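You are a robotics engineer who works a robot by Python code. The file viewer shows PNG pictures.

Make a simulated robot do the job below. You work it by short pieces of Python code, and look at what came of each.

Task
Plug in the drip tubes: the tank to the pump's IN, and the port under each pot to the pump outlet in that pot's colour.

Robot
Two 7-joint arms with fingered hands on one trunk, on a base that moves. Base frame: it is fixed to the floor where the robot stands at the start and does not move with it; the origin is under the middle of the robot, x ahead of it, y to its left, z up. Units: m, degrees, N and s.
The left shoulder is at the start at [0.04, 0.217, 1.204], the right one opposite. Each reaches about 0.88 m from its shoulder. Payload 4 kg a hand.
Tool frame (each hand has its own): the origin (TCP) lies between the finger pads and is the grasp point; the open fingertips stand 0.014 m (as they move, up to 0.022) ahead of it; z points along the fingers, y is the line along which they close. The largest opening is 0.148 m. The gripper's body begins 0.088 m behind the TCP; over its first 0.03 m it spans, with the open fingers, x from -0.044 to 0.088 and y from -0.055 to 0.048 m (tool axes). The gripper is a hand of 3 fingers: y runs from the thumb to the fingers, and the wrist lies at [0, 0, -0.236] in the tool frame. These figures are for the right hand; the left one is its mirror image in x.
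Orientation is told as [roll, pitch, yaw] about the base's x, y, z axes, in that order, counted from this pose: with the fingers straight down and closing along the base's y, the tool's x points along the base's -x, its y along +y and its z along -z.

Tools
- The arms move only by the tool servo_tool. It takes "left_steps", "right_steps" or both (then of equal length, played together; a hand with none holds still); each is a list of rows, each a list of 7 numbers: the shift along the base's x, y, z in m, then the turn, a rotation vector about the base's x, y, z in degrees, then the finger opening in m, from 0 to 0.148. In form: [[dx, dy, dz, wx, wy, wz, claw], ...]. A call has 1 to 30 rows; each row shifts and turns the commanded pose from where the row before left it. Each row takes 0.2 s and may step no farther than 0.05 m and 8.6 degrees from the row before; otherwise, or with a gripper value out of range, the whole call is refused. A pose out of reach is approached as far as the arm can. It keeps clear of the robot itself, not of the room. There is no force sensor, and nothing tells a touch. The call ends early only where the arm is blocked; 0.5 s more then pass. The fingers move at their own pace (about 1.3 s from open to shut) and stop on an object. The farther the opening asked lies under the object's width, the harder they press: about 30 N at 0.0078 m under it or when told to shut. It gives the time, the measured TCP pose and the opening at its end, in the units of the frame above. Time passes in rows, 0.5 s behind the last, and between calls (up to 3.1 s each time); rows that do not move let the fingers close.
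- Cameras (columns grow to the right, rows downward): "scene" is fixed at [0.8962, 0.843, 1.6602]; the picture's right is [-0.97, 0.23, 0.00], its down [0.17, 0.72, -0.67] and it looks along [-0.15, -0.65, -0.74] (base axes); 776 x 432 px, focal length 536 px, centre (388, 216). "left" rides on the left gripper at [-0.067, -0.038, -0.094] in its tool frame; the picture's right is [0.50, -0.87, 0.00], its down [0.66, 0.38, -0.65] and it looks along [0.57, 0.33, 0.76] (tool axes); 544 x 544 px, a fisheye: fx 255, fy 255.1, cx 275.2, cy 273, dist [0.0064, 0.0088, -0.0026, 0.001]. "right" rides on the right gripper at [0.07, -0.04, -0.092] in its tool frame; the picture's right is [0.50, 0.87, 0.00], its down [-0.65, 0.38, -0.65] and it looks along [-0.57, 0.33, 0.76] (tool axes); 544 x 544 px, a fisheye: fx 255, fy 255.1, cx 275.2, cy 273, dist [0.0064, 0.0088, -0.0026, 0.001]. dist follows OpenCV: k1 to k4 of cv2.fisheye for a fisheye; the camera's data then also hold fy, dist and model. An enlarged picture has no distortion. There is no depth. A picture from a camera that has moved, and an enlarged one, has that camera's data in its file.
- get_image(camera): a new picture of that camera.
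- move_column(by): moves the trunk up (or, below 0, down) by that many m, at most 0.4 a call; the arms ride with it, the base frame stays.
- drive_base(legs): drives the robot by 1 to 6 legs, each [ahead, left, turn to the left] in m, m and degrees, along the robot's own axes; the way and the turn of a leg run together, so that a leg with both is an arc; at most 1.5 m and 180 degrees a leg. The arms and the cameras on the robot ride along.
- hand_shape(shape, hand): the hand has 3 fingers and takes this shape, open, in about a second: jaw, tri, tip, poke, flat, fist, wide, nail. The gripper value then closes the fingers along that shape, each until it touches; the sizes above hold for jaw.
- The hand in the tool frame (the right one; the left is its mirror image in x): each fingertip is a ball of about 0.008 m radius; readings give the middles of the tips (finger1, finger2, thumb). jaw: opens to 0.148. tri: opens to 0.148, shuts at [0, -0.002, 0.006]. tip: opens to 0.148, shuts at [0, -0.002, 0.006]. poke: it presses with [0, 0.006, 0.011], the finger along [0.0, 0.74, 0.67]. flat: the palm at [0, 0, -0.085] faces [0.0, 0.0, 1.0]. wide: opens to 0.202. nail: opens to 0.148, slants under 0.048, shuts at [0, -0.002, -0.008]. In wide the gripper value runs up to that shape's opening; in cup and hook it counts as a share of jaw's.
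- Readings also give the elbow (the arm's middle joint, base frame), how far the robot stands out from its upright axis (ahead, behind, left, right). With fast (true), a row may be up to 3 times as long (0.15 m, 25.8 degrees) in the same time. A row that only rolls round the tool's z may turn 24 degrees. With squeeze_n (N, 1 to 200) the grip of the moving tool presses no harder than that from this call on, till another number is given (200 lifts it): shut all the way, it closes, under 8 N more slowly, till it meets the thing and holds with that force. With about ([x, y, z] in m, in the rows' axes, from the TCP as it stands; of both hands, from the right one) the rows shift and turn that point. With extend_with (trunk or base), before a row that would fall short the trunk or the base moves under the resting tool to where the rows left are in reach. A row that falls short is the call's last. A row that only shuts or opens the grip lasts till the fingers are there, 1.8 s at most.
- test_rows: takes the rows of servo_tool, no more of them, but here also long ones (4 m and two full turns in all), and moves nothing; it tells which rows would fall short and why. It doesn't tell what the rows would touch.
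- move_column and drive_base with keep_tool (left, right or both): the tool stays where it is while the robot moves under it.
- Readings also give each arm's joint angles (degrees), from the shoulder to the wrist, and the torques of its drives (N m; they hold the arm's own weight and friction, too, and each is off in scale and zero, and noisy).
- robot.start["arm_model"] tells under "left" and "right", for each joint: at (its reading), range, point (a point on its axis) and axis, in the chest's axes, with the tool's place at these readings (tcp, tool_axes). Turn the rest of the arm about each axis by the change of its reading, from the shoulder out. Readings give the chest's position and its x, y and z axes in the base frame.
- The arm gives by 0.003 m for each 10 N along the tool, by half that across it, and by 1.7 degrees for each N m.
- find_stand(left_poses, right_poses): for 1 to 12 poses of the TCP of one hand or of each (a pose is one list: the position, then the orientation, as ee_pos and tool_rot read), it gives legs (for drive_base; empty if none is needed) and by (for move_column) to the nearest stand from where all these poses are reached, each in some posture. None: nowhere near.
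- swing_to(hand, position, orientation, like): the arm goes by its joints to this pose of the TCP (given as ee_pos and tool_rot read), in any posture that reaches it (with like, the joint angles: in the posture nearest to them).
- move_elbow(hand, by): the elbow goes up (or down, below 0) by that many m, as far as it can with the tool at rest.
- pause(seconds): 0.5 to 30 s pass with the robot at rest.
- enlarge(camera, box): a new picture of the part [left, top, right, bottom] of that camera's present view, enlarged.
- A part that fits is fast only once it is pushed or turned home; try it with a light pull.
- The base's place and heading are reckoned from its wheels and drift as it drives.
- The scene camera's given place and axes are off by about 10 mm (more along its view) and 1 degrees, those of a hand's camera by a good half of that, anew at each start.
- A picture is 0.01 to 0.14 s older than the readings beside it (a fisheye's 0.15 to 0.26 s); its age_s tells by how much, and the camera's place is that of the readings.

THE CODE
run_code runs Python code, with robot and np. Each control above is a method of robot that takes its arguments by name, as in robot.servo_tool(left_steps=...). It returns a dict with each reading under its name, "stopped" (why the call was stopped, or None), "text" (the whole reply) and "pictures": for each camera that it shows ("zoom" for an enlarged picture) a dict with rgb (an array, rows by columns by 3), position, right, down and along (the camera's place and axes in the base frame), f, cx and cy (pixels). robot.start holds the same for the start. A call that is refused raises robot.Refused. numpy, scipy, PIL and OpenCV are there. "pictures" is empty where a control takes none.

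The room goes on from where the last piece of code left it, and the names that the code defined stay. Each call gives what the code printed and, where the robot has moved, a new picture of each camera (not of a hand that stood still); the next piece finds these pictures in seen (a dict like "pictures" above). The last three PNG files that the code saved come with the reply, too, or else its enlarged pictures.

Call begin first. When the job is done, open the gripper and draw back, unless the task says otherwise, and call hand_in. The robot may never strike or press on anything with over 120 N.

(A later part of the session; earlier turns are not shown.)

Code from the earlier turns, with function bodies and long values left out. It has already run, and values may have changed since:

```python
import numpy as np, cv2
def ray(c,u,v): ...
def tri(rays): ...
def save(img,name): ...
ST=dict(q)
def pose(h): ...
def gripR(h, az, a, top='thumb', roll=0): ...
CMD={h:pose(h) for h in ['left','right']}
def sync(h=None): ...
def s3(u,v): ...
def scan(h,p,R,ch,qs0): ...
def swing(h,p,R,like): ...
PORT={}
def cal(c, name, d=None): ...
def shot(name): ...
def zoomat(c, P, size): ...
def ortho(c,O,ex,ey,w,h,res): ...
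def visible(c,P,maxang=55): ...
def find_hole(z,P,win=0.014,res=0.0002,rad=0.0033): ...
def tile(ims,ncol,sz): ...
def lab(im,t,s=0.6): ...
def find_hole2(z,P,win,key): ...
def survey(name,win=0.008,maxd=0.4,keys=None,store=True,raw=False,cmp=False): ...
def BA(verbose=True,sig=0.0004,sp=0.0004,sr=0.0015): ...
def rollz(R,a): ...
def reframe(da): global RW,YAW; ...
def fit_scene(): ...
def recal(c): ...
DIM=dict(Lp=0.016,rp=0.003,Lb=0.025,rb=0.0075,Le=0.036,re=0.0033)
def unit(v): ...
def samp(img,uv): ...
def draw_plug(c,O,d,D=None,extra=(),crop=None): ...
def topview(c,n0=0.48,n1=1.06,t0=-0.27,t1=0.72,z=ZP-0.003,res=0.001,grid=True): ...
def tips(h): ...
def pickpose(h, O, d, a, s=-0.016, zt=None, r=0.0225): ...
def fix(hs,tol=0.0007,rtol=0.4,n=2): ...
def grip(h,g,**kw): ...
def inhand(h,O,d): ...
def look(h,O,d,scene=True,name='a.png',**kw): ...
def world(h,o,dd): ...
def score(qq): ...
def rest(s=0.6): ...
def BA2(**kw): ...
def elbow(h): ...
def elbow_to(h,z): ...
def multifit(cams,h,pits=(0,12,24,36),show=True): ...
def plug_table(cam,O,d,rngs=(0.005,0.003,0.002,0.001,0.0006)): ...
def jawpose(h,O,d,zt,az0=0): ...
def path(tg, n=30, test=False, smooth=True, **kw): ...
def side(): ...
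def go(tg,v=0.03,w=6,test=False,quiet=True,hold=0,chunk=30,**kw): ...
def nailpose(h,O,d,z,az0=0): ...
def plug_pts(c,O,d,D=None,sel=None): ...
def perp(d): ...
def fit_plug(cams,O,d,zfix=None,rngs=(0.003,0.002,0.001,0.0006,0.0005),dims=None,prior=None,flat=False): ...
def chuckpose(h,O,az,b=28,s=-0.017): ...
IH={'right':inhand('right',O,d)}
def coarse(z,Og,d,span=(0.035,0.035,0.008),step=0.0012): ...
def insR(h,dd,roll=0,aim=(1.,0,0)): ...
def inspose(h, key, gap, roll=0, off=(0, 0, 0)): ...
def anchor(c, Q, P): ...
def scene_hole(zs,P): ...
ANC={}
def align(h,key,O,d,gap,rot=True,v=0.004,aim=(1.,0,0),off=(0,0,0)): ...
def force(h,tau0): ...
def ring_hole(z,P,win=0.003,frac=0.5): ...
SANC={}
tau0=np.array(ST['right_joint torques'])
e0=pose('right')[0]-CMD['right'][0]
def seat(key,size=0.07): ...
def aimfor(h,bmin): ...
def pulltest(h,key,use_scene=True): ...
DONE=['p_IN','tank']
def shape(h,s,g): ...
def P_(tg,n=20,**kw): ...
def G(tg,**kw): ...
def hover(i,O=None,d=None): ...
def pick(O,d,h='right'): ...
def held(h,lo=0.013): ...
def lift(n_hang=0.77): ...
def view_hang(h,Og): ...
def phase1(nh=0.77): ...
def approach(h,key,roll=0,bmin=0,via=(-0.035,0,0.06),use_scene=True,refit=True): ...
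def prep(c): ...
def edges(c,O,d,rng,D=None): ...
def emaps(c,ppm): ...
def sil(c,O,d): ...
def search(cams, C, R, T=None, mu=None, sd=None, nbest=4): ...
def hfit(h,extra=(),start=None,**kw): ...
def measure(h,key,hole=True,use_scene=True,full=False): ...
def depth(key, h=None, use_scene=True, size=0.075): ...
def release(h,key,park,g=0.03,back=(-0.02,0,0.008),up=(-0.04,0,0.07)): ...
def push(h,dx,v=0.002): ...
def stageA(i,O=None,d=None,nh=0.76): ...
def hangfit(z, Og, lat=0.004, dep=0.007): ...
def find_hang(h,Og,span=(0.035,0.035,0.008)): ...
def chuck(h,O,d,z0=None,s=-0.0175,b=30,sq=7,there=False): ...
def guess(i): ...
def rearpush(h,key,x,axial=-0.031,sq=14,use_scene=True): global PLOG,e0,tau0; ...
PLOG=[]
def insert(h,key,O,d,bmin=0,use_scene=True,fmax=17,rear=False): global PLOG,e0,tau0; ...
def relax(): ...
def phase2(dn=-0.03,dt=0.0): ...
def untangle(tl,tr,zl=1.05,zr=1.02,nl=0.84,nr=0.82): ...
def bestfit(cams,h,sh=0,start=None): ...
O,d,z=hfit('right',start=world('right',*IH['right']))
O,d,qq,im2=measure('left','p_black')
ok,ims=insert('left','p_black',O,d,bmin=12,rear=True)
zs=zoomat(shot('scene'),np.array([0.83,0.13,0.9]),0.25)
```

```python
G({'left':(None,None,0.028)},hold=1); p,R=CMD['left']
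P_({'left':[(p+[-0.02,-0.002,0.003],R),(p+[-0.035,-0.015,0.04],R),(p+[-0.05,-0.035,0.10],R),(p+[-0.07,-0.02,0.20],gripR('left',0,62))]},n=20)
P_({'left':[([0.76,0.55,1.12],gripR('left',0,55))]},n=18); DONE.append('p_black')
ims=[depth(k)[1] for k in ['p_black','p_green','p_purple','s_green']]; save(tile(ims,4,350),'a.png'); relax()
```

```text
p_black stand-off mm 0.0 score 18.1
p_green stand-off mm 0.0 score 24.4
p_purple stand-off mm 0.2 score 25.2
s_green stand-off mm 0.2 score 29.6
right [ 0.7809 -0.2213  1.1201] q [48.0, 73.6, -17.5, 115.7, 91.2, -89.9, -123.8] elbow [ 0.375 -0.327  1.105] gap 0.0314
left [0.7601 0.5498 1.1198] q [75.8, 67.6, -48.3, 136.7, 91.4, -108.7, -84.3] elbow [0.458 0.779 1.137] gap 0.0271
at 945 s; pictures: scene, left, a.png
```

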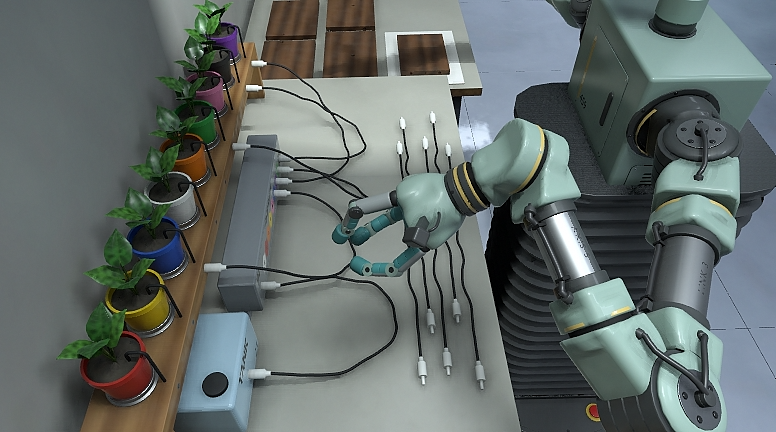

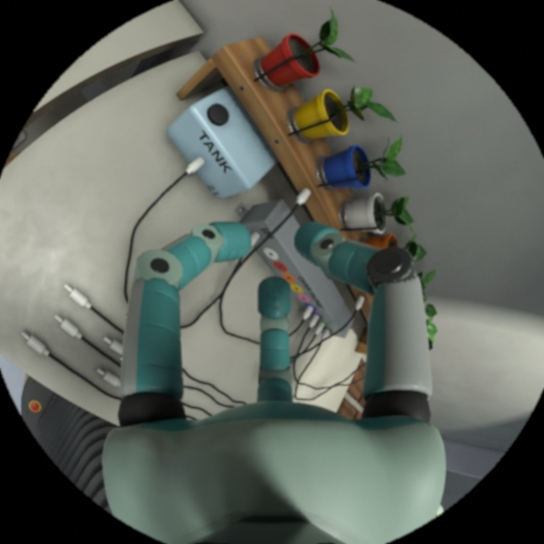

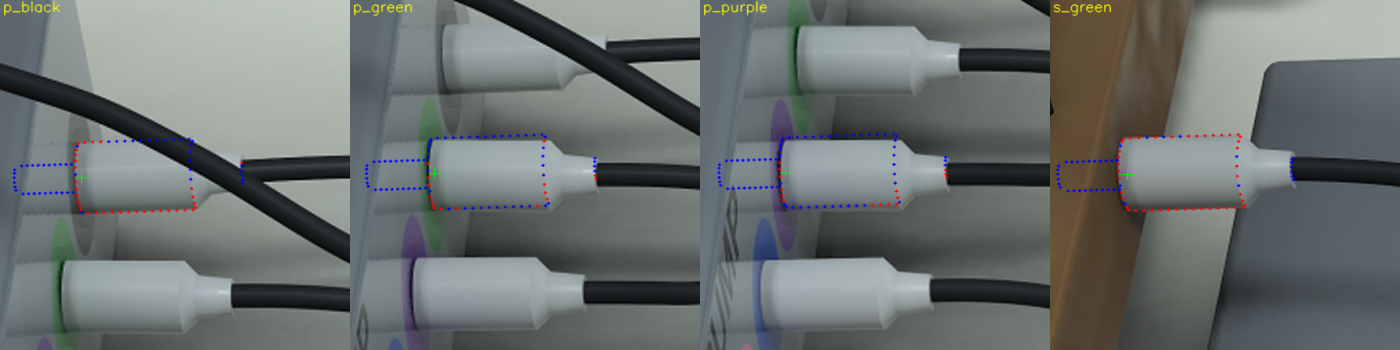

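```python
ims=stageA(7,guess(7),nh=0.74); ims+=phase1(0.74); save(tile(ims,5,280),'a.png')
```

```text
right [ 0.6464 -0.0621  0.9199] q [71.2, 59.6, -66.5, 122.5, 130.0, -125.8, -76.3] elbow [ 0.476 -0.282  1.105] gap 0.0452
[ 0.6598 -0.0778  0.826 ] [ 0.0319 -0.9995  0.0006] [{'body': 25, 'pin': 15, 'shoulder': 11, 'tip': 2, 'end': 0, 'rear': 1}]
err [0.1 1.1 0.3] [0.8288 0.829  0.8285]
gap 0.0174 0.017 [[0.0112, 0.0065, -0.009], [-0.0131, 0.0083, -0.0086], [-0.0004, -0.0179, -0.0084]]
right [ 0.7395 -0.0981  1.4396] q [98.3, 50.8, -18.4, 103.2, 114.0, -117.2, -119.8] elbow [ 0.508 -0.258  1.223] gap 0.016
hang [0.7092 0.3534 0.916 ] 9.0 -> [0.7164 0.3415 0.9136] [ 0.0265 -0.0443 -0.9987] [11, 6, 7, 6, 1, 10]
pre [0.7181 0.3491 0.9127] [ 0.0235 -0.0056 -0.9997] [26, 7, 12, 5, 0, 9] shift mm [ 1.7  7.5 -0.9]
pre [0.7178 0.3474 0.9117] [ 0.014   0.0012 -0.9999] [23, 5, 13, 0, 0, 9] shift mm [-0.3 -1.7 -1.1]
gap 0.0111
left 29 [[7, 3, 8, 6, 4, 7]] in hand [-0.0024 -0.0034  0.0188] b 18.8 side 0.4 tipdist [11.7 14.3 12.3] axial [-16.1 -15.4  -9.3]
at 990 s; pictures: scene, right, left, a.png
```

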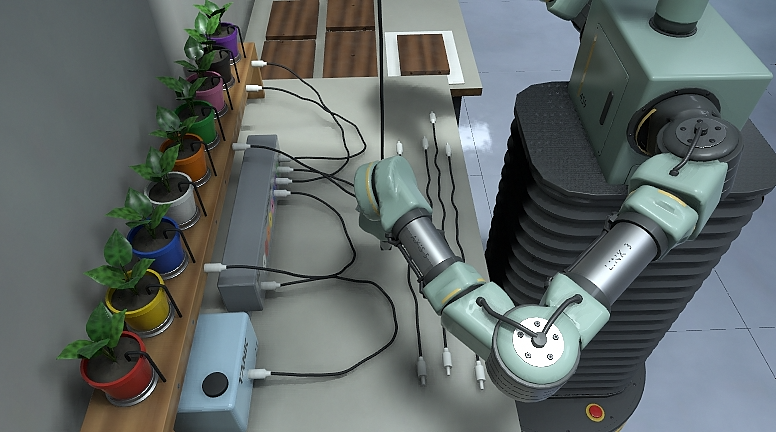

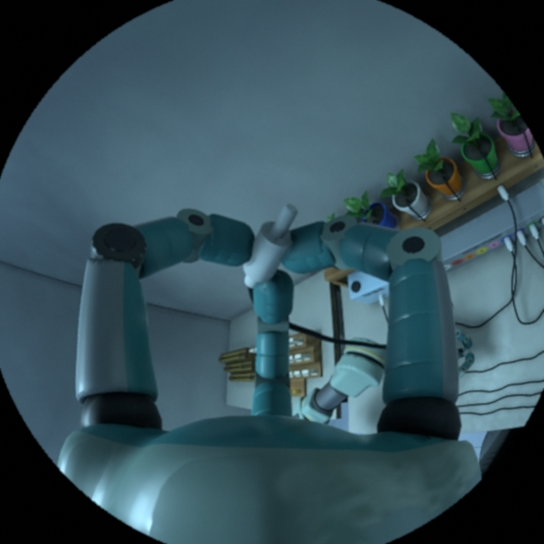

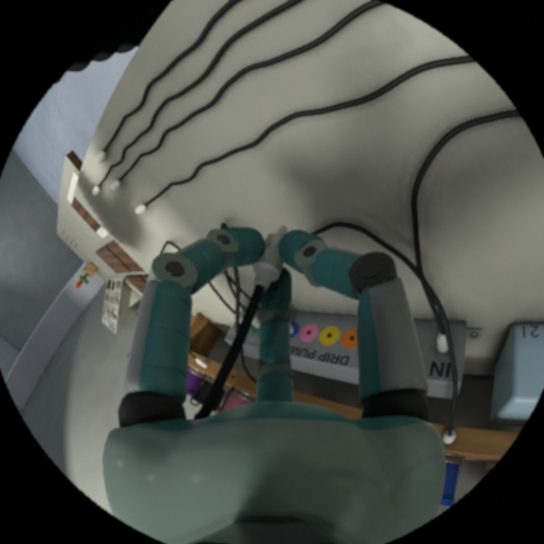

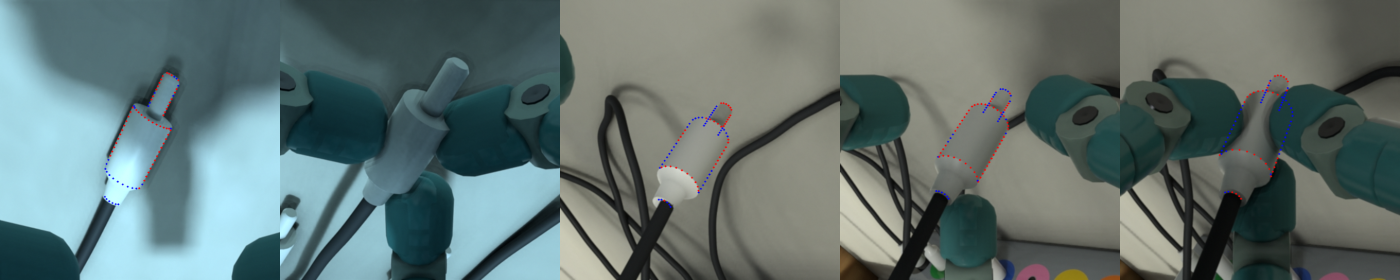

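```python
def hangfit(z,Og,lat=0.004,dep=0.007):
    v=unit(Og-z['position']); best=[]; Rd=np.diag([1.,-1,-1]); cams=[z]
    if z['name']=='right': cams.append(zoomat(shot('scene'),Og+[0,0,0.012],0.09))
    for k in (-1,0,1):
        st,S=search(cams,Og+k*dep*v,Rd,mu=np.zeros(5),sd=np.array([lat,lat,lat,3.5,3.5]),nbest=2)
        best+=[fit_plug(cams,O,d,rngs=(0.0012,0.0008,0.0006,0.0005),prior=lambda O,dd:dd[:2]/0.06) for O,d in st]
    r=max(best,key=lambda r:score(r[3]))
    if len(cams)>1: print('  scene inliers',sum(r[3][1].values()))
    return r
ims=phase2(-0.06,-0.09)
untangle(0.25,-0.02,zl=1.04,zr=1.06,nl=0.83)
O,d,qq,im2=approach('left','p_pink',bmin=12,via=(-0.045,0.015,0.05)); save(tile(ims[1:]+im2,4,350),'a.png')
```

```text
scene inliers 24
hang [0.6874 0.1038 0.922 ] 9.0 -> [0.6912 0.1024 0.9212] [ 0.0665 -0.0414 -0.9969] [24, 10, 12, 6, 5, 8]
  scene inliers 49
pre [0.7007 0.1044 0.9136] [ 0.0202 -0.0516 -0.9985] [22, 7, 11, 1, 3, 10] shift mm [ 9.5  2.1 -7.6]
  scene inliers 52
pre [0.7017 0.0996 0.9101] [ 0.0312 -0.047  -0.9984] [16, 2, 4, 0, 0, 0] shift mm [ 1.  -4.8 -3.5]
  scene inliers 52
pre [0.6923 0.0964 0.9142] [ 0.0699 -0.0566 -0.9959] [7, 0, 1, 0, 4, 2] shift mm [-9.4 -3.2  4.2]
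gap 0.0065
right 22 [[9, 4, 4, 6, 6, 6]] in hand [-0.0004 -0.0005  0.0188] b 25.1 side -1.4 tipdist [13.4 12.9 12.4] axial [-14.6 -14.5  -9.9]
left [0.8314 0.25   1.0406] q [80.9, 17.1, -85.3, 120.9, 64.0, -134.1, -40.6] elbow [0.647 0.529 1.103] gap 0.0114
right [ 0.8203 -0.0206  1.0608] q [76.2, 56.9, -71.5, 132.8, 55.8, -95.2, -77.8] elbow [ 0.498 -0.273  1.116] gap 0.007
left 33 [[9, 6, 7, 5, 5, 8]] in hand [-0.0042 -0.0008  0.0186] b 15.3 side -0.5 tipdist [ 9.8 15.1 14.8] axial [-13.9 -14.2 -11. ]
left [0.8958 0.2272 0.8644] q [71.1, 10.7, -108.2, 92.3, 24.6, -101.2, -39.6] elbow [0.631 0.487 1.033] gap 0.009
anchors mm [-0.6 -1.3  0.1] 2.8 [ 0.1 -0.4  0.4] 2.9
left p_pink 63 [[1, 0, 3, 1, 1, 4], [8, 15, 14, 4, 5, 8]] tip-port mm [-11.97  -2.08   0.58] yaw -0.2 pitch -1.6 axial [-16.3 -16.  -11.7] b 13.7
at 1045 s; pictures: scene, right, left, a.png
```

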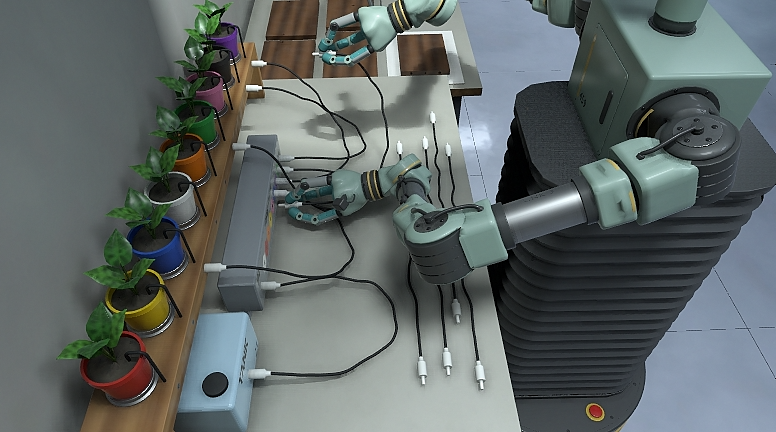

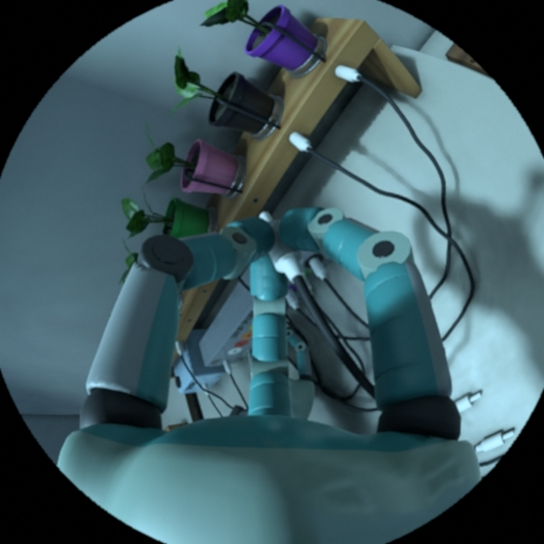

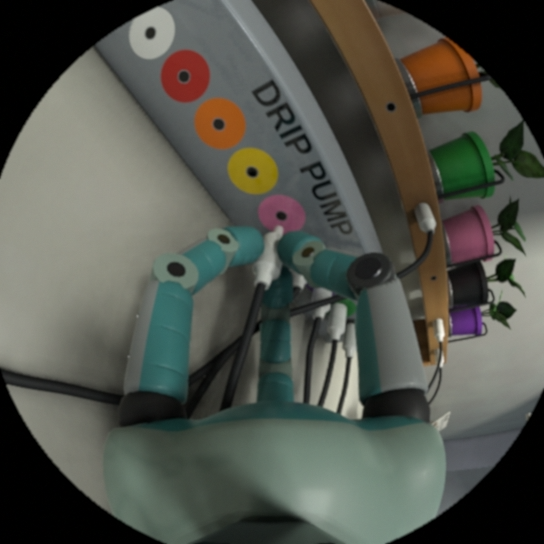

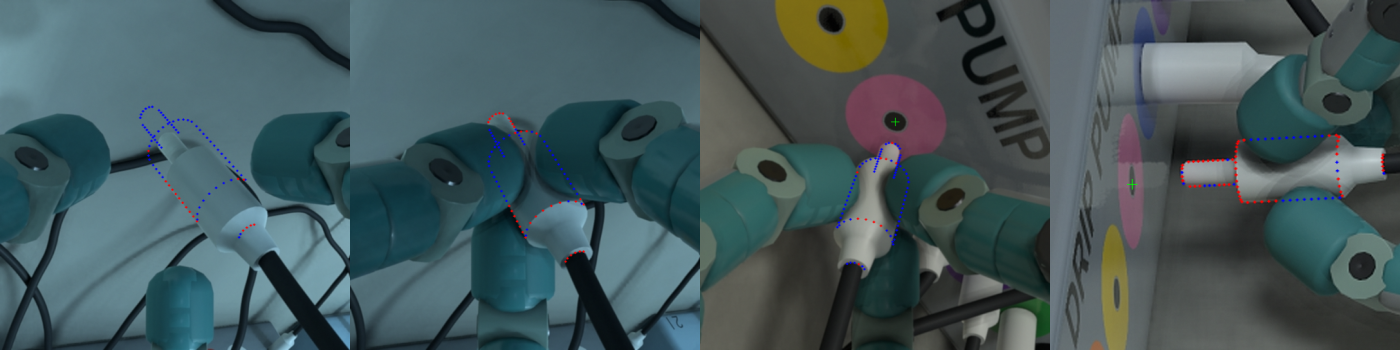

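```python
print(ST['right_fingertips'],ST['right_finger_gap'])
O,d,z=hfit('right',start=world('right',*IH['right'])); IH['right']=inhand('right',O,d); im=draw_plug(z,O,d)
O,d,qq,im2=approach('right','s_pink',via=(-0.04,-0.01,0.03),refit=False); print(ST['right_finger_gap'])
save(tile([im]+im2,3,420),'a.png')
```

```text
[[0.013, 0.0048, 0.0057], [-0.0124, 0.0046, 0.0062], [0.0007, -0.0075, 0.0046]] 0.007
right 20 [[7, 4, 4, 6, 6, 6]] in hand [0.0001 0.0005 0.0199] b 24.2 side -0.3 tipdist [13.  12.7 13.6] axial [-14.8 -14.1 -10.7]
right [0.9659 0.054  0.9637] q [69.7, 34.7, -77.1, 97.1, 33.5, -74.5, -86.1] elbow [ 0.579 -0.165  1.059] gap 0.0064
anchors mm [-0.   0.9  0.6] 3.1 [0. 0. 0.] 1.2
right s_pink 42 [[8, 3, 5, 4, 3, 6], [6, 14, 9, 4, 3, 5]] tip-port mm [-13.36  -0.46   0.22] yaw -0.4 pitch 0.3 axial [-15.5 -15.1 -11.4] b 24.7
0.0064
at 1056 s; pictures: scene, right, a.png
```

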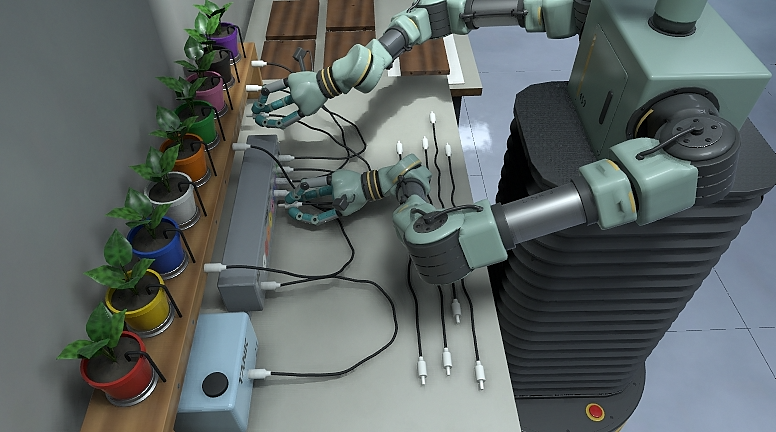

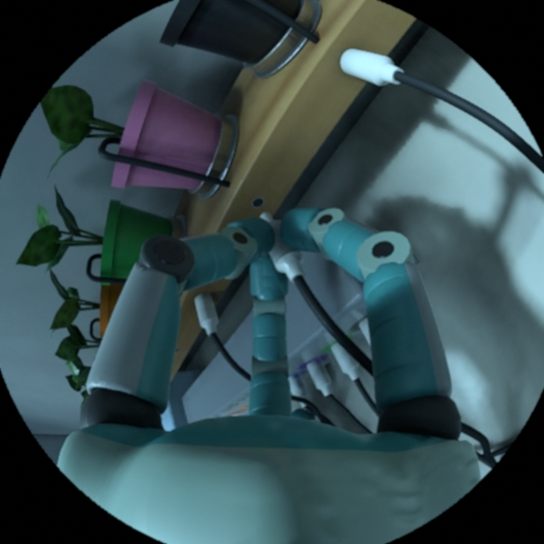

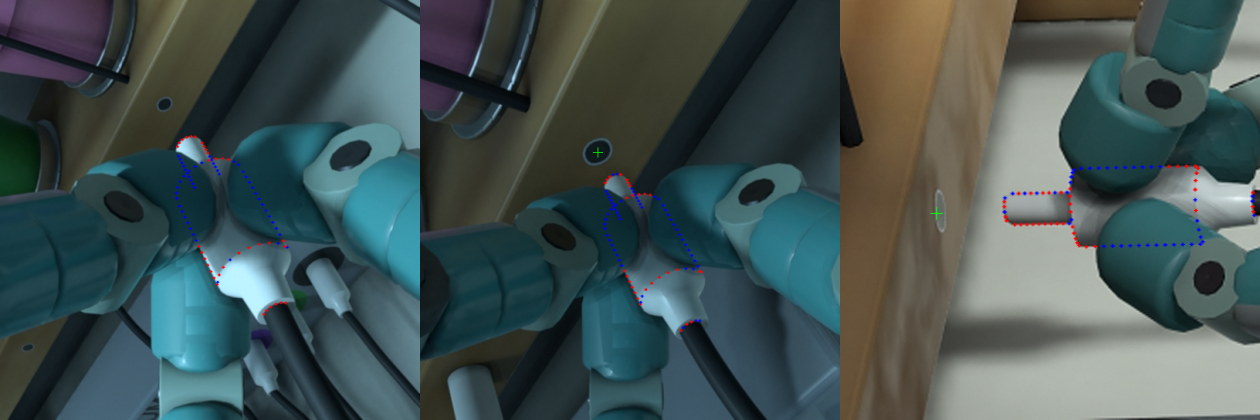

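```python
def rearpush(h,key,x,axial=-0.031,sq=14,use_scene=True):
    global tau0,e0,PLOG
    PLOG=[]; P=PORT[key]
    G({h:(None,None,0.023)},hold=1)
    p,R=pose(h); b=np.degrees(np.arcsin(-R[2,2])); R2=gripR(h,0,90-min(max(b,11),16))
    tgt=P+np.array([-x+axial,0,0.0])-ANC.get(h,0)-R2@np.array([0,0,0.0055])
    sync(h); G({h:(tgt,R2,None)},v=0.004,w=3); fix(h,tol=0.0012,n=1)
    tau0=np.array(ST[h+'_joint torques']); e0=pose(h)[0]-CMD[h][0]
    go({h:(None,None,0.0)},hold=1,squeeze_n=sq); rest(0.5); print('gap',ST[h+'_finger_gap'])
    x1,im0=depth(key,None if use_scene else h,use_scene); tot=0
    for i in range(7):
        e,F=push(h,0.003 if i<2 else 0.002); tot+=0.003 if i<2 else 0.002
        if (F[0]>16 and tot>x1+0.005) or F[0]>23 or e[0]<-0.009: break
    print(PLOG); rest(0.5); x2,im=depth(key,None if use_scene else h,use_scene)
    push(h,min(e[0],-0.002),v=0.004)
    return x2,[im0,im]
def insert(h,key,O,d,bmin=0,use_scene=True,fmax=17,rear=False,sq=14):
    global tau0,e0,PLOG
    PLOG=[]
    for gap in (0.008,0.006,0.005):
        align(h,key,O,d,gap if np.degrees(np.arccos(d[0]))>7 else 0.006,aim=aimfor(h,bmin)); rest(0.5)
        O,d,qq,ims=measure(h,key,use_scene=use_scene); e=O+DIM['Lp']*d-PORT[key]
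        if np.hypot(e[1],e[2])<0.0018: break
    else: return False,ims
    align(h,key,O,d,0.002,rot=False)
    tau0=np.array(ST[h+'_joint torques']); e0=pose(h)[0]-CMD[h][0]
    for i in range(2): e,F=push(h,0.004)
    if F[0]>5.5 or e[0]<-0.0028:
        rest(0.5); O,d,qq,im2=measure(h,key,hole=False,use_scene=use_scene); tip=O+DIM['Lp']*d-PORT[key]
        if tip[0]<0.0025: print('blocked at entry',PLOG); push(h,-0.009); return False,ims+im2
    if sq: go({h:(None,None,0.0)},squeeze_n=sq)
    hs=None if use_scene else h
    for i in range(2 if rear else 7):
        e,F=push(h,(0.003 if rear else 0.005) if i==0 else 0.003 if i<4 else 0.002)
        if (F[0]>fmax and i>=3) or F[0]>fmax+5 or e[0]<-0.009: break
    print(PLOG); PLOG=[]; rest(0.5); x,im=depth(key,hs,use_scene)
    if x>0.0007:
        if x>0.0075: return False,ims+[im]
        push(h,min(e[0],-0.001),v=0.004); x,im2=rearpush(h,key,x,use_scene=use_scene); PLOG=[]
        if x>0.0007: return False,ims+im2
        e,F=push(h,-0.001)
    else: e,F=push(h,min(e[0],-0.003)-0.001,v=0.004)
    for i in range(3):
        if F[0]<-1.5 or e[0]>0.002: break
        e,F=push(h,-0.0015)
    rest(0.5); x,im=depth(key,hs,use_scene)
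    push(h,0.008,v=0.003); push(h,-0.004,v=0.003); print(PLOG)
    return x<0.0007,ims+[im]
SANC['s_pink']=(SANC['s_black']+SANC['s_green'])/2
ok,ims=insert('right','s_pink',O,d,rear=True,sq=None); print(ok)
if ok:
    release('right','s_pink',[0.78,-0.20,1.12]); ims=ims+[depth('s_pink')[1]]
save(tile(ims,4,350),'a.png')
```

```text
anchors mm [ 0.1 -0.1  0.1] 3.1 [ 0.5  0.6 -0.5] 1.4
right s_pink 45 [[9, 4, 2, 1, 6, 5], [4, 15, 8, 4, 6, 5]] tip-port mm [-5.62  0.41 -0.31] yaw 0.3 pitch -0.1 axial [-16.  -15.3 -11.9] b 24.2
['+4:1.8/1.5N', '+4:0.0/4.6N', '+3:0.3/6.2N', '+3:-2.4/9.2N']
s_pink stand-off mm 5.0 score 15.5
gap 0.0047
s_pink stand-off mm 5.3 score 15.9
['+3:-2.6/9.1N', '+3:-5.6/12.8N', '+2:-2.6/12.6N', '+2:-4.1/12.4N', '+2:-5.6/16.7N']
s_pink stand-off mm -0.3 score 14.0
s_pink stand-off mm -0.3 score 14.1
['-1:0.5/-1.1N', '-2:0.2/-1.8N', '+8:-5.5/14.6N', '-4:-1.6/6.8N']
True
s_pink stand-off mm -0.3 score 25.1
at 1081 s; pictures: scene, right, a.png
```

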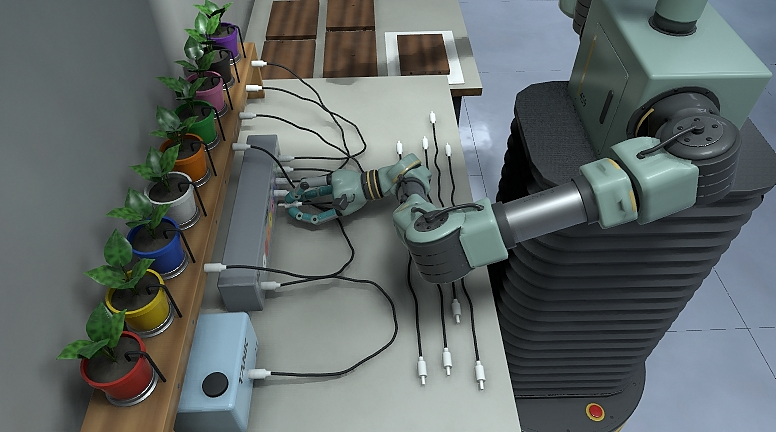

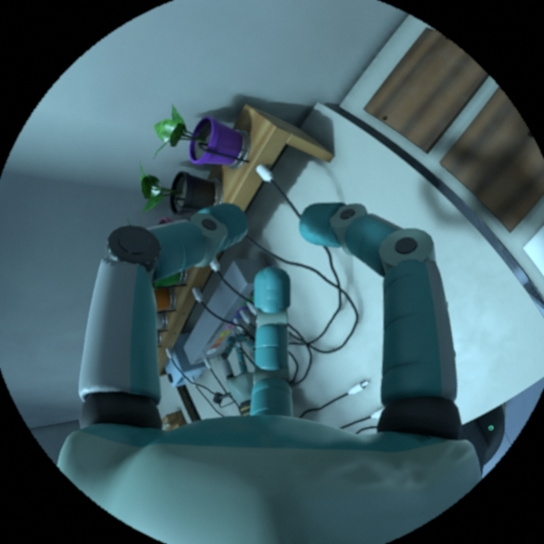

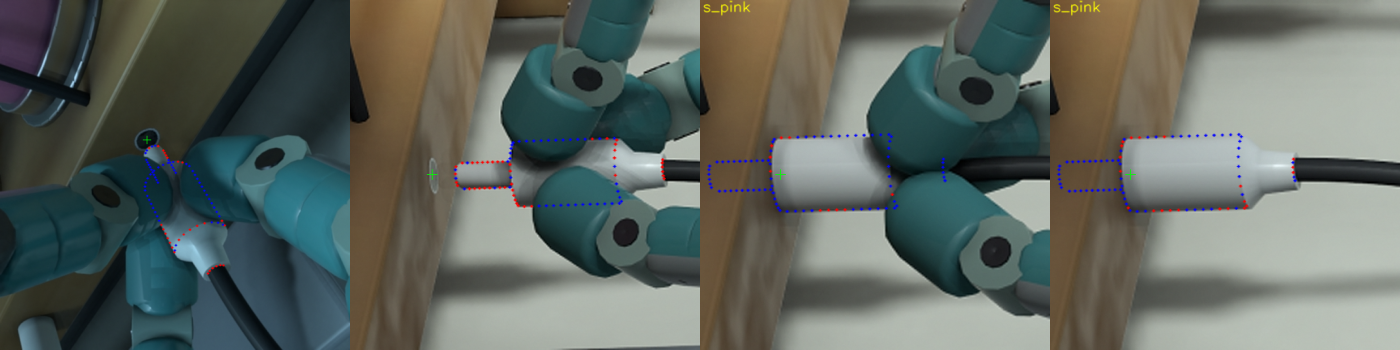

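```python
rest(0.5); O,d,qq,im2=measure('left','p_pink')
ok,ims=insert('left','p_pink',O,d,bmin=12,rear=True); print(ok)
if ok:
    G({'left':(None,None,0.03)},hold=1); p,R=CMD['left']
    P_({'left':[(p+[-0.03,0.002,0.003],R),(p+[-0.08,0.01,0.015],R)]},n=14); DONE.append('p_pink'); ims.append(depth('p_pink')[1])
save(tile(ims,4,350),'a.png')
```

```text
anchors mm [-0.1  0.4 -0.6] 2.9 [ 0.1 -0.4  0.4] 3.5
left p_pink 62 [[2, 2, 2, 2, 4, 3], [7, 16, 14, 5, 3, 9]] tip-port mm [-11.63  -2.76   0.56] yaw -0.4 pitch -2.0 axial [-15.8 -15.4 -11.2] b 13.4
anchors mm [0.5 0.3 0.7] 2.9 [ 0.1  0.4 -0.3] 3.9
left p_pink 64 [[0, 3, 10, 5, 1, 7], [6, 16, 13, 4, 6, 8]] tip-port mm [-6.35 -0.06 -0.99] yaw 0.1 pitch 0.0 axial [-15.2 -14.8 -10.7] b 13.1
['+4:-0.4/0.2N', '+4:-1.8/3.5N', '+3:-2.9/6.7N', '+3:-2.6/6.6N']
p_pink stand-off mm 6.0 score 20.5
gap 0.0042
p_pink stand-off mm 6.2 score 15.1
['+3:-2.7/9.4N', '+3:-5.1/14.1N', '+2:-6.1/16.2N', '+2:-4.8/13.1N', '+2:-6.3/18.4N']
p_pink stand-off mm 0.0 score 16.5
p_pink stand-off mm -0.1 score 16.4
['-1:0.8/-1.1N', '-2:2.2/-1.6N', '+8:-5.5/18.1N', '-4:-1.7/7.3N']
True
elbow low left [0.616  0.5075 0.9989]
p_pink stand-off mm -0.4 score 26.1
at 1106 s; pictures: scene, left, a.png
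```

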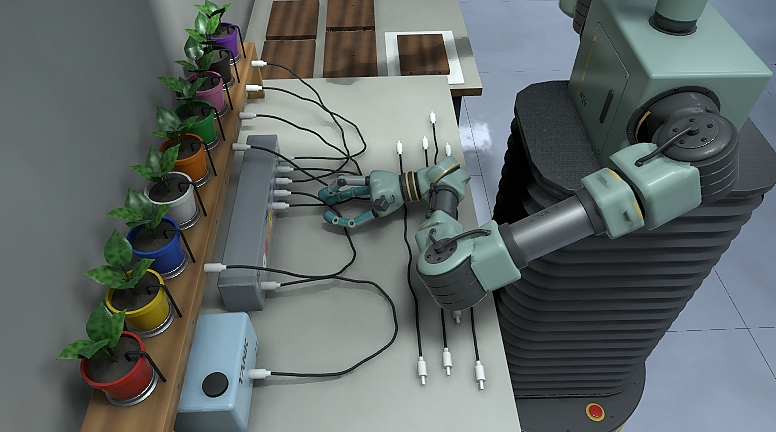

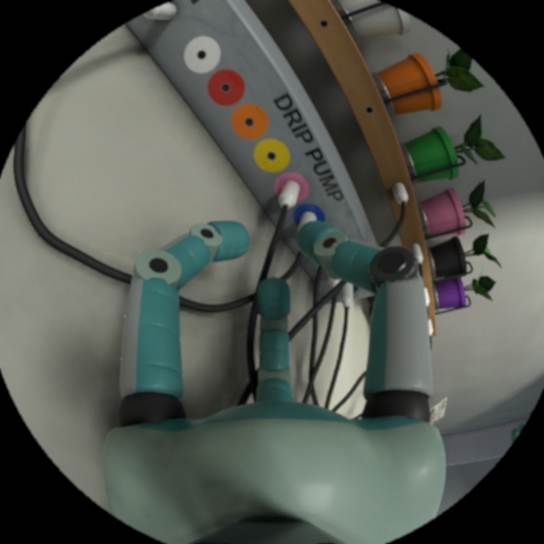

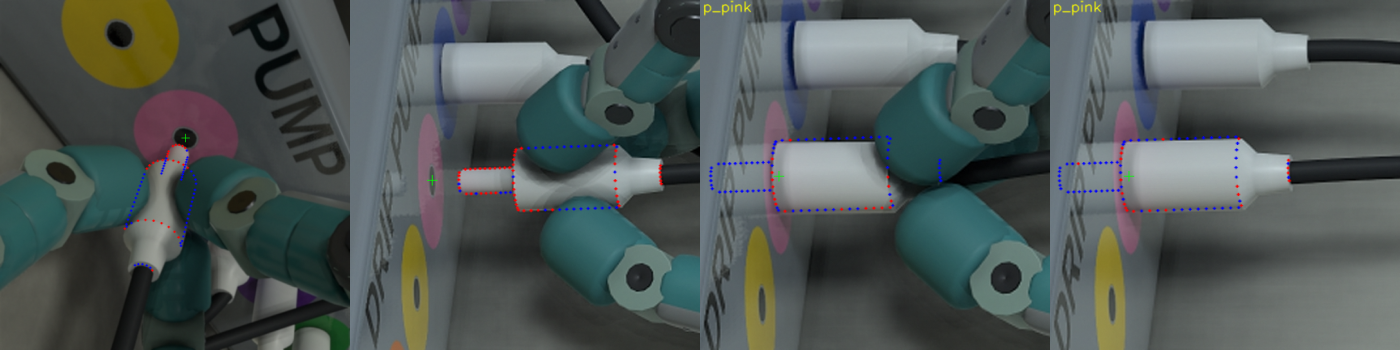

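```python
p,R=CMD['left']
P_({'left':[(p+[-0.01,0.01,0.06],R),(p+[-0.02,0.05,0.16],gripR('left',0,62)),([0.76,0.62,1.12],gripR('left',0,55))]},n=26); relax()
ims=[depth(k,size=0.055)[1] for k in ['p_green','p_purple','p_blue','p_pink']]; depth('s_green'); depth('s_blue'); save(tile(ims,4,380),'a.png')
```

```text
right [ 0.7802 -0.1986  1.1207] q [49.7, 72.3, -20.0, 118.6, 90.1, -91.6, -119.8] elbow [ 0.384 -0.324  1.104] gap 0.0301
left [0.7588 0.6187 1.1198] q [71.5, 80.4, -47.8, 131.3, 87.3, -89.0, -102.5] elbow [0.385 0.809 1.156] gap 0.0298
p_green stand-off mm 0.1 score 27.5
p_purple stand-off mm 0.3 score 25.8
p_blue stand-off mm 0.6 score 27.2
p_pink stand-off mm -0.2 score 26.2
s_green stand-off mm 0.0 score 26.5
s_blue stand-off mm -0.5 score 28.5
at 1113 s; pictures: scene, left, a.png
```

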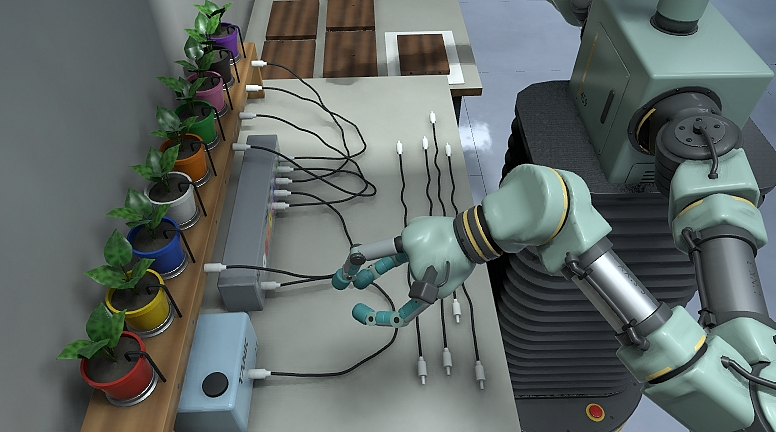

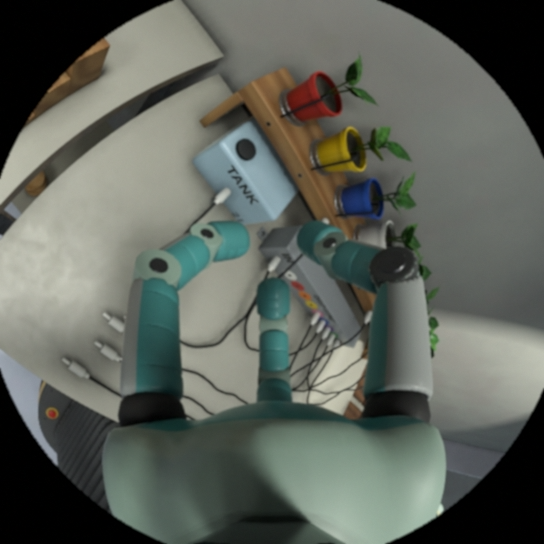

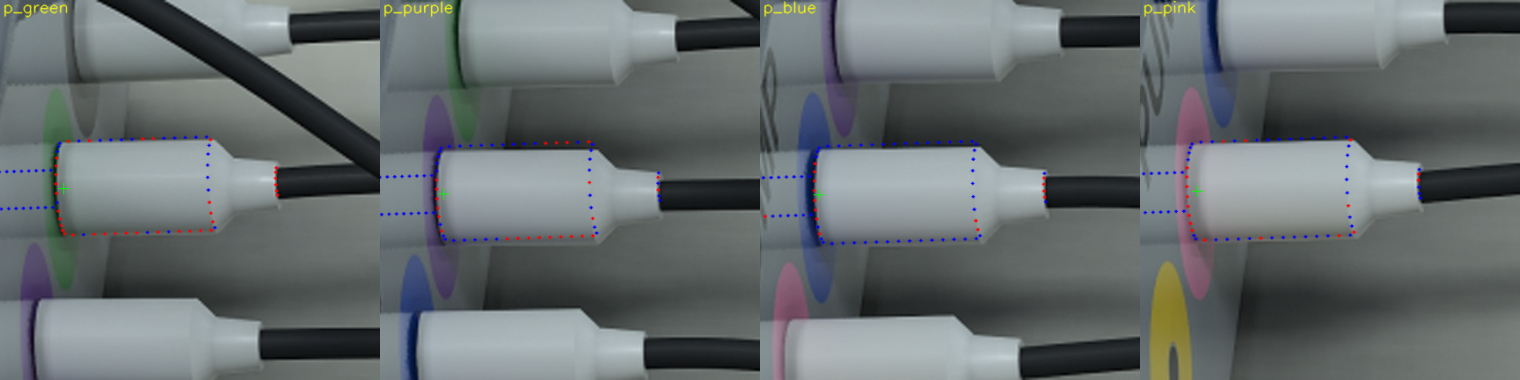

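```python
cl=shot('left'); cs_=shot('scene'); print('cap top',tri([ray(cl,245,149),ray(cs_,215,384)]))
def hangfit(z,Og,lat=0.004,dep=0.007):
    v=unit(Og-z['position']); best=[]; Rd=np.diag([1.,-1,-1]); pr=lambda O,dd:dd[:2]/0.06
    for k in (-1,0,1):
        st,S=search([z],Og+k*dep*v,Rd,mu=np.zeros(5),sd=np.array([lat,lat,lat,3.5,3.5]),nbest=2)
        best+=[fit_plug([z],O,d,rngs=(0.0012,0.0008,0.0006,0.0005),prior=pr) for O,d in st]
    r=max(best,key=lambda r:score(r[3]))
    if z['name']=='right':
        zs=zoomat(shot('scene'),r[0]+[0,0,0.012],0.09)
        r2=max([fit_plug([z,zs],r[0]+k*v,r[1],rngs=(0.002,0.0012,0.0008,0.0006),prior=pr) for k in (-0.005,-0.0025,0,0.0025,0.005)],key=lambda r:score(r[3]))
        a,b=sum(r2[3][0].values()),sum(r2[3][1].values()); print('  single',score(r[3]),'joint',a,b,((r2[0]-r[0])*1000).round(1))
        if a>=0.75*score(r[3]) and b>=25: r=r2
    return r
ims=stageA(6,guess(6),nh=0.73); ims+=phase1(0.73); save(tile(ims,5,280),'a.png')
```

```text
cap top (array([0.971 , 0.6405, 0.9237]), [0.0023, 0.0023])
right [0.6604 0.0278 0.919 ] q [75.3, 45.4, -70.6, 121.8, 131.6, -128.7, -60.9] elbow [ 0.547 -0.222  1.098] gap 0.0453
[0.6722 0.0145 0.826 ] [ 0.0108 -0.9999 -0.0008] [{'body': 19, 'pin': 10, 'shoulder': 11, 'tip': 1, 'end': 0, 'rear': 2}]
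err [-0.8  0.3 -0.4] [0.8275 0.8285 0.8276]
gap 0.0181 0.0176 [[0.0124, 0.0075, -0.0088], [-0.0128, 0.0081, -0.0097], [-0.0002, -0.0179, -0.0076]]
right [ 0.7305 -0.0984  1.4406] q [100.5, 49.9, -18.0, 102.2, 116.4, -121.0, -117.0] elbow [ 0.507 -0.257  1.223] gap 0.0173
hang [0.6968 0.3534 0.916 ] 9.0 -> [0.7003 0.3441 0.9154] [ 0.0306 -0.0233 -0.9993] [17, 6, 8, 6, 2, 9]
pre [0.7009 0.3485 0.9152] [ 0.0386  0.0007 -0.9993] [25, 6, 12, 3, 2, 8] shift mm [ 0.6  4.4 -0.2]
pre [0.7005 0.349  0.9159] [ 0.0356 -0.0098 -0.9993] [16, 6, 12, 5, 2, 9] shift mm [-0.4  0.5  0.7]
gap 0.0104
left 27 [[5, 0, 6, 5, 3, 6]] in hand [ 0.0004 -0.0065  0.0231] b 20.2 side 2.5 tipdist [11.8 14.7 10.3] axial [-21.1 -20.3 -14.6]
at 1160 s; pictures: scene, right, left, a.png
```

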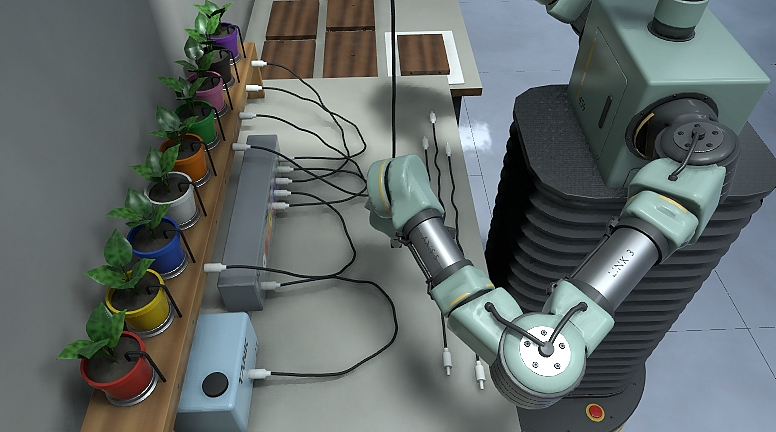

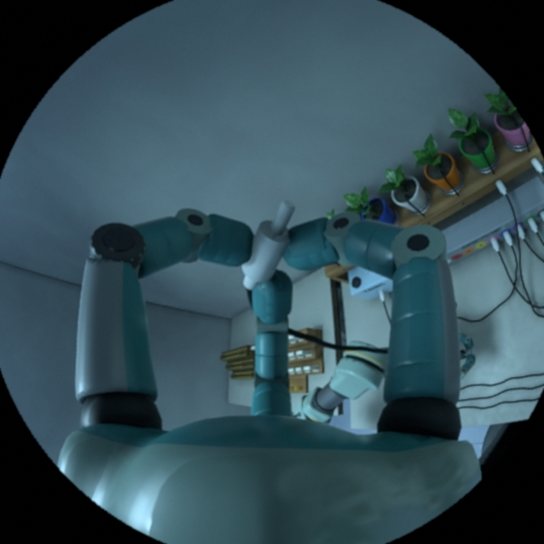

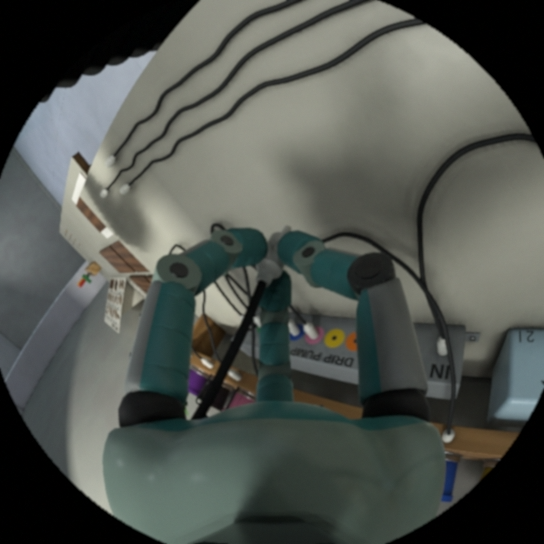

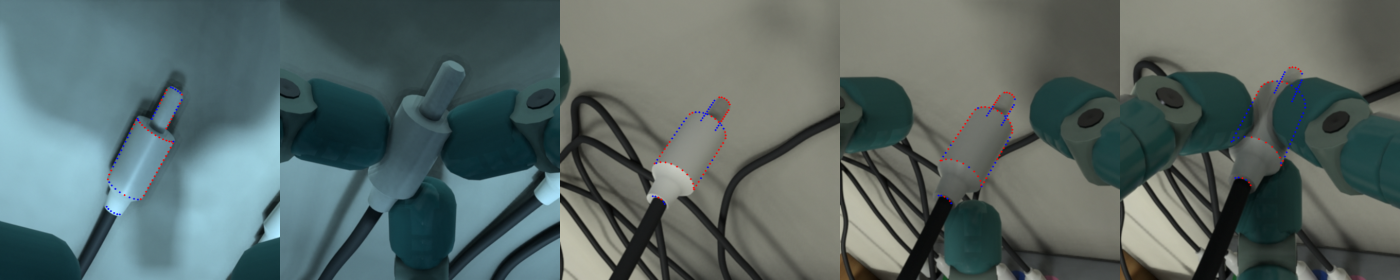

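```python
ims=phase2(-0.07,-0.07)
untangle(0.56,0.26,zl=1.05,zr=1.03,nl=0.82)
O,d,qq,im2=approach('right','p_yellow',bmin=12,via=(-0.045,0.015,0.05)); save(tile(ims[1:]+im2,4,350),'a.png')
```

```text
single 66 joint 61 26 [-0.6 -0.8  0.9]
hang [0.687  0.1202 0.922 ] 9.0 -> [0.689  0.1176 0.9221] [ 0.034  -0.0478 -0.9983] [25, 10, 9, 5, 3, 9]
  single 59 joint 56 32 [-0.2 -0.2  0.3]
pre [0.689  0.1194 0.92  ] [ 0.0221 -0.0652 -0.9976] [27, 6, 9, 3, 3, 8] shift mm [ 0.   1.8 -2.1]
gap 0.0131
right 31 [[7, 4, 8, 5, 6, 6]] in hand [ 0.0011 -0.0066  0.022 ] b 23.5 side 0.2 tipdist [13.6 13.4 10.3] axial [-20.8 -20.5 -13.7]
left [0.8186 0.5595 1.0529] q [65.4, 70.1, -63.2, 133.1, 47.0, -80.3, -86.2] elbow [0.441 0.788 1.106] gap 0.0097
right [0.8213 0.2612 1.0308] q [83.3, 9.7, -87.1, 115.9, 68.3, -132.7, -39.1] elbow [ 0.644 -0.016  1.115] gap 0.0125
right 31 [[7, 6, 7, 5, 6, 6]] in hand [ 0.0022 -0.0057  0.0249] b 21.4 side 3.4 tipdist [12.5 12.9 11.7] axial [-22.6 -23.  -16.7]
right [0.8884 0.2683 0.8649] q [73.6, 8.8, -106.2, 93.1, 28.9, -93.5, -46.4] elbow [ 0.631 -0.012  1.044] gap 0.0108
anchors mm [-0.5  0.7 -0.3] 3.2 [ 0.1 -0.2  0.2] 2.7
right p_yellow 62 [[7, 7, 2, 0, 6, 5], [8, 11, 13, 4, 5, 3]] tip-port mm [-13.38   0.63   0.07] yaw -0.3 pitch -1.7 axial [-21.8 -23.2 -17.7] b 20.2
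at 1206 s; pictures: scene, right, left, a.png
```

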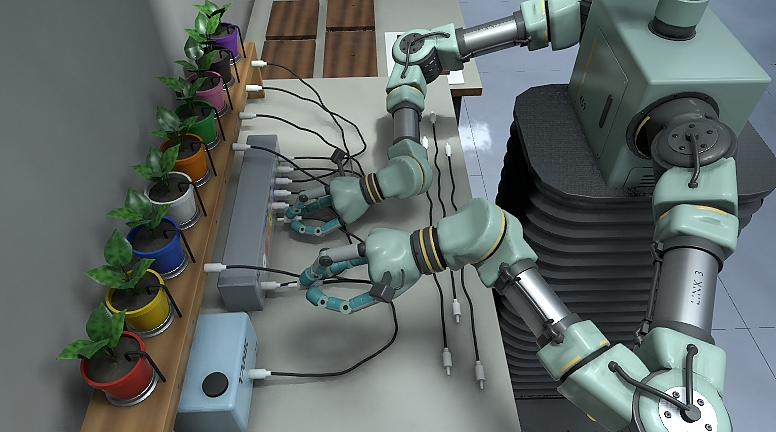

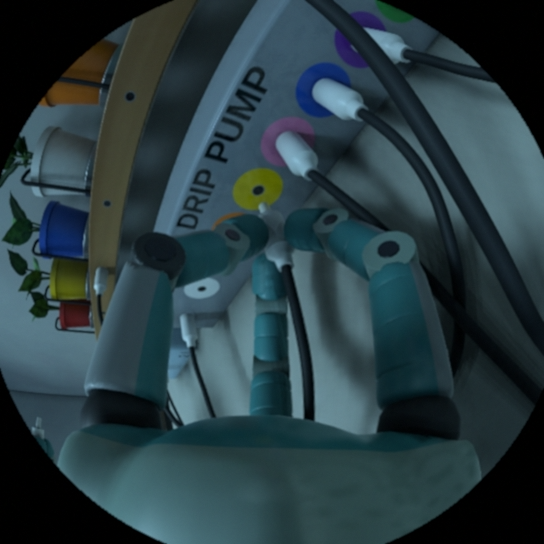

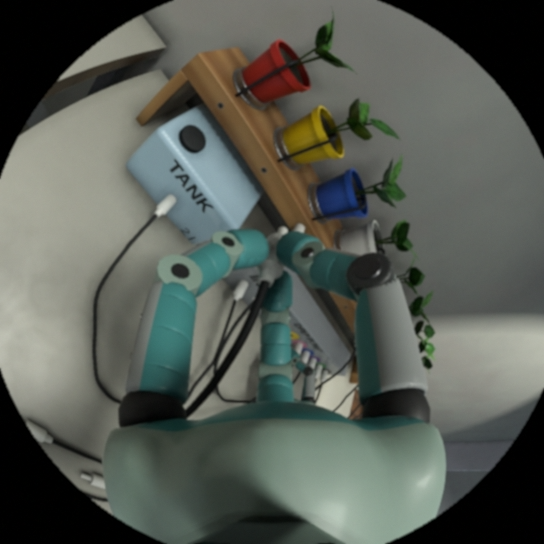

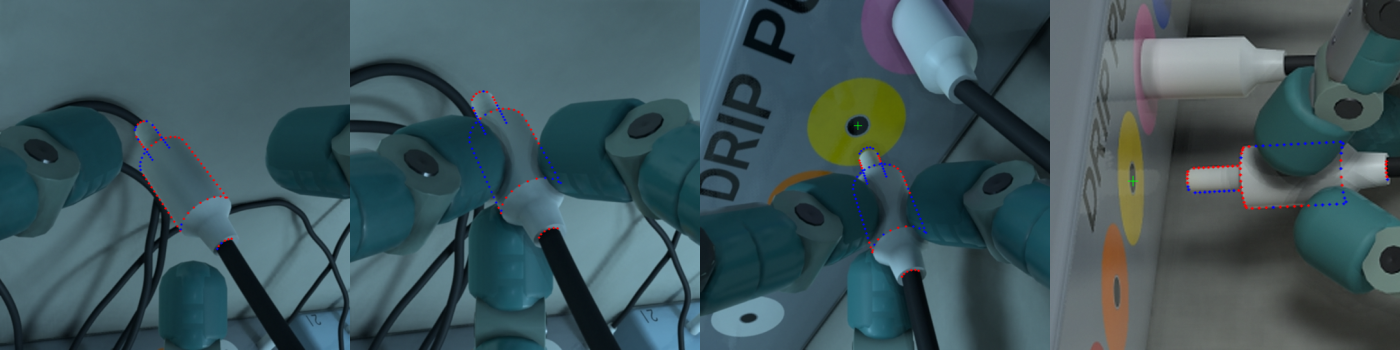

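```python
ok,ims=insert('right','p_yellow',O,d,bmin=12); print(ok)
if ok:
    G({'right':(None,None,0.028)},hold=1); p,R=CMD['right']
    P_({'right':[(p+[-0.03,0.004,0.003],R),(p+[-0.05,0.012,0.08],R),(p+[-0.08,0.0,0.17],gripR('right',0,62)),([0.78,-0.10,1.12],gripR('right',0,55))]},n=28); DONE.append('p_yellow')
    ims=ims[2:]+[depth('p_yellow')[1]]; depth('p_pink')
    O,d,qq,im2=approach('left','s_yellow',bmin=10,via=(-0.04,0,0.03)); ims+=im2
save(tile(ims,4,350),'a.png')
```

```text
anchors mm [ 0.3 -0.3  0.2] 3.3 [ 0.1  0.2 -0.1] 3.6
right p_yellow 61 [[7, 2, 10, 5, 2, 5], [9, 11, 14, 4, 6, 4]] tip-port mm [-5.01  0.64 -0.78] yaw 0.7 pitch -1.3 axial [-20.7 -20.7 -15.6] b 19.1
right p_yellow 47 [[7, 2, 6, 1, 5, 5], [3, 12, 10, 0, 4, 3]] tip-port mm [ 3.87 -0.46 -0.6 ] yaw 0.9 pitch -0.7 axial [-21.1 -21.1 -15.8] b 19.7
['+4:-0.6/2.5N', '+4:-2.8/5.8N', '+5:-3.5/6.1N', '+3:-5.2/9.3N', '+3:-6.5/14.6N', '+3:-5.3/13.5N', '+2:-6.7/14.5N', '+2:-8.4/18.8N']
p_yellow stand-off mm -0.5 score 19.1
p_yellow stand-off mm -0.3 score 20.4
['-9:-0.8/-0.1N', '-2:0.5/-1.7N', '+8:-7.2/13.7N', '-4:-3.4/5.9N']
True
right at [0.9196 0.268  0.8674] err mm [2.3 2.7 3.9] deg [-0.   0.3  0.3] gap 0.0279 stopped: None
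p_yellow stand-off mm -0.5 score 26.9
p_pink stand-off mm 0.7 score 28.1
left 23 [[3, 4, 0, 6, 3, 3]] in hand [ 0.0038 -0.0091  0.0239] b 31.0 side 1.1 tipdist [15.  10.9 10.9] axial [-23.2 -24.  -15.9]
left [0.9564 0.5557 0.9622] q [66.5, 51.9, -67.5, 97.5, 47.1, -65.8, -104.6] elbow [0.533 0.719 1.068] gap 0.0105
anchors mm [-0.2  0.3 -0.5] 3.1 [-0.6  0.8 -0.7] 2.9
left s_yellow 49 [[1, 2, 3, 2, 2, 2], [2, 7, 8, 3, 6, 2]] tip-port mm [-18.61   0.62 -10.06] yaw -0.8 pitch -18.6 axial [-20.6 -20.5 -18.2] b 12.5
at 1235 s; pictures: scene, right, left, a.png
```

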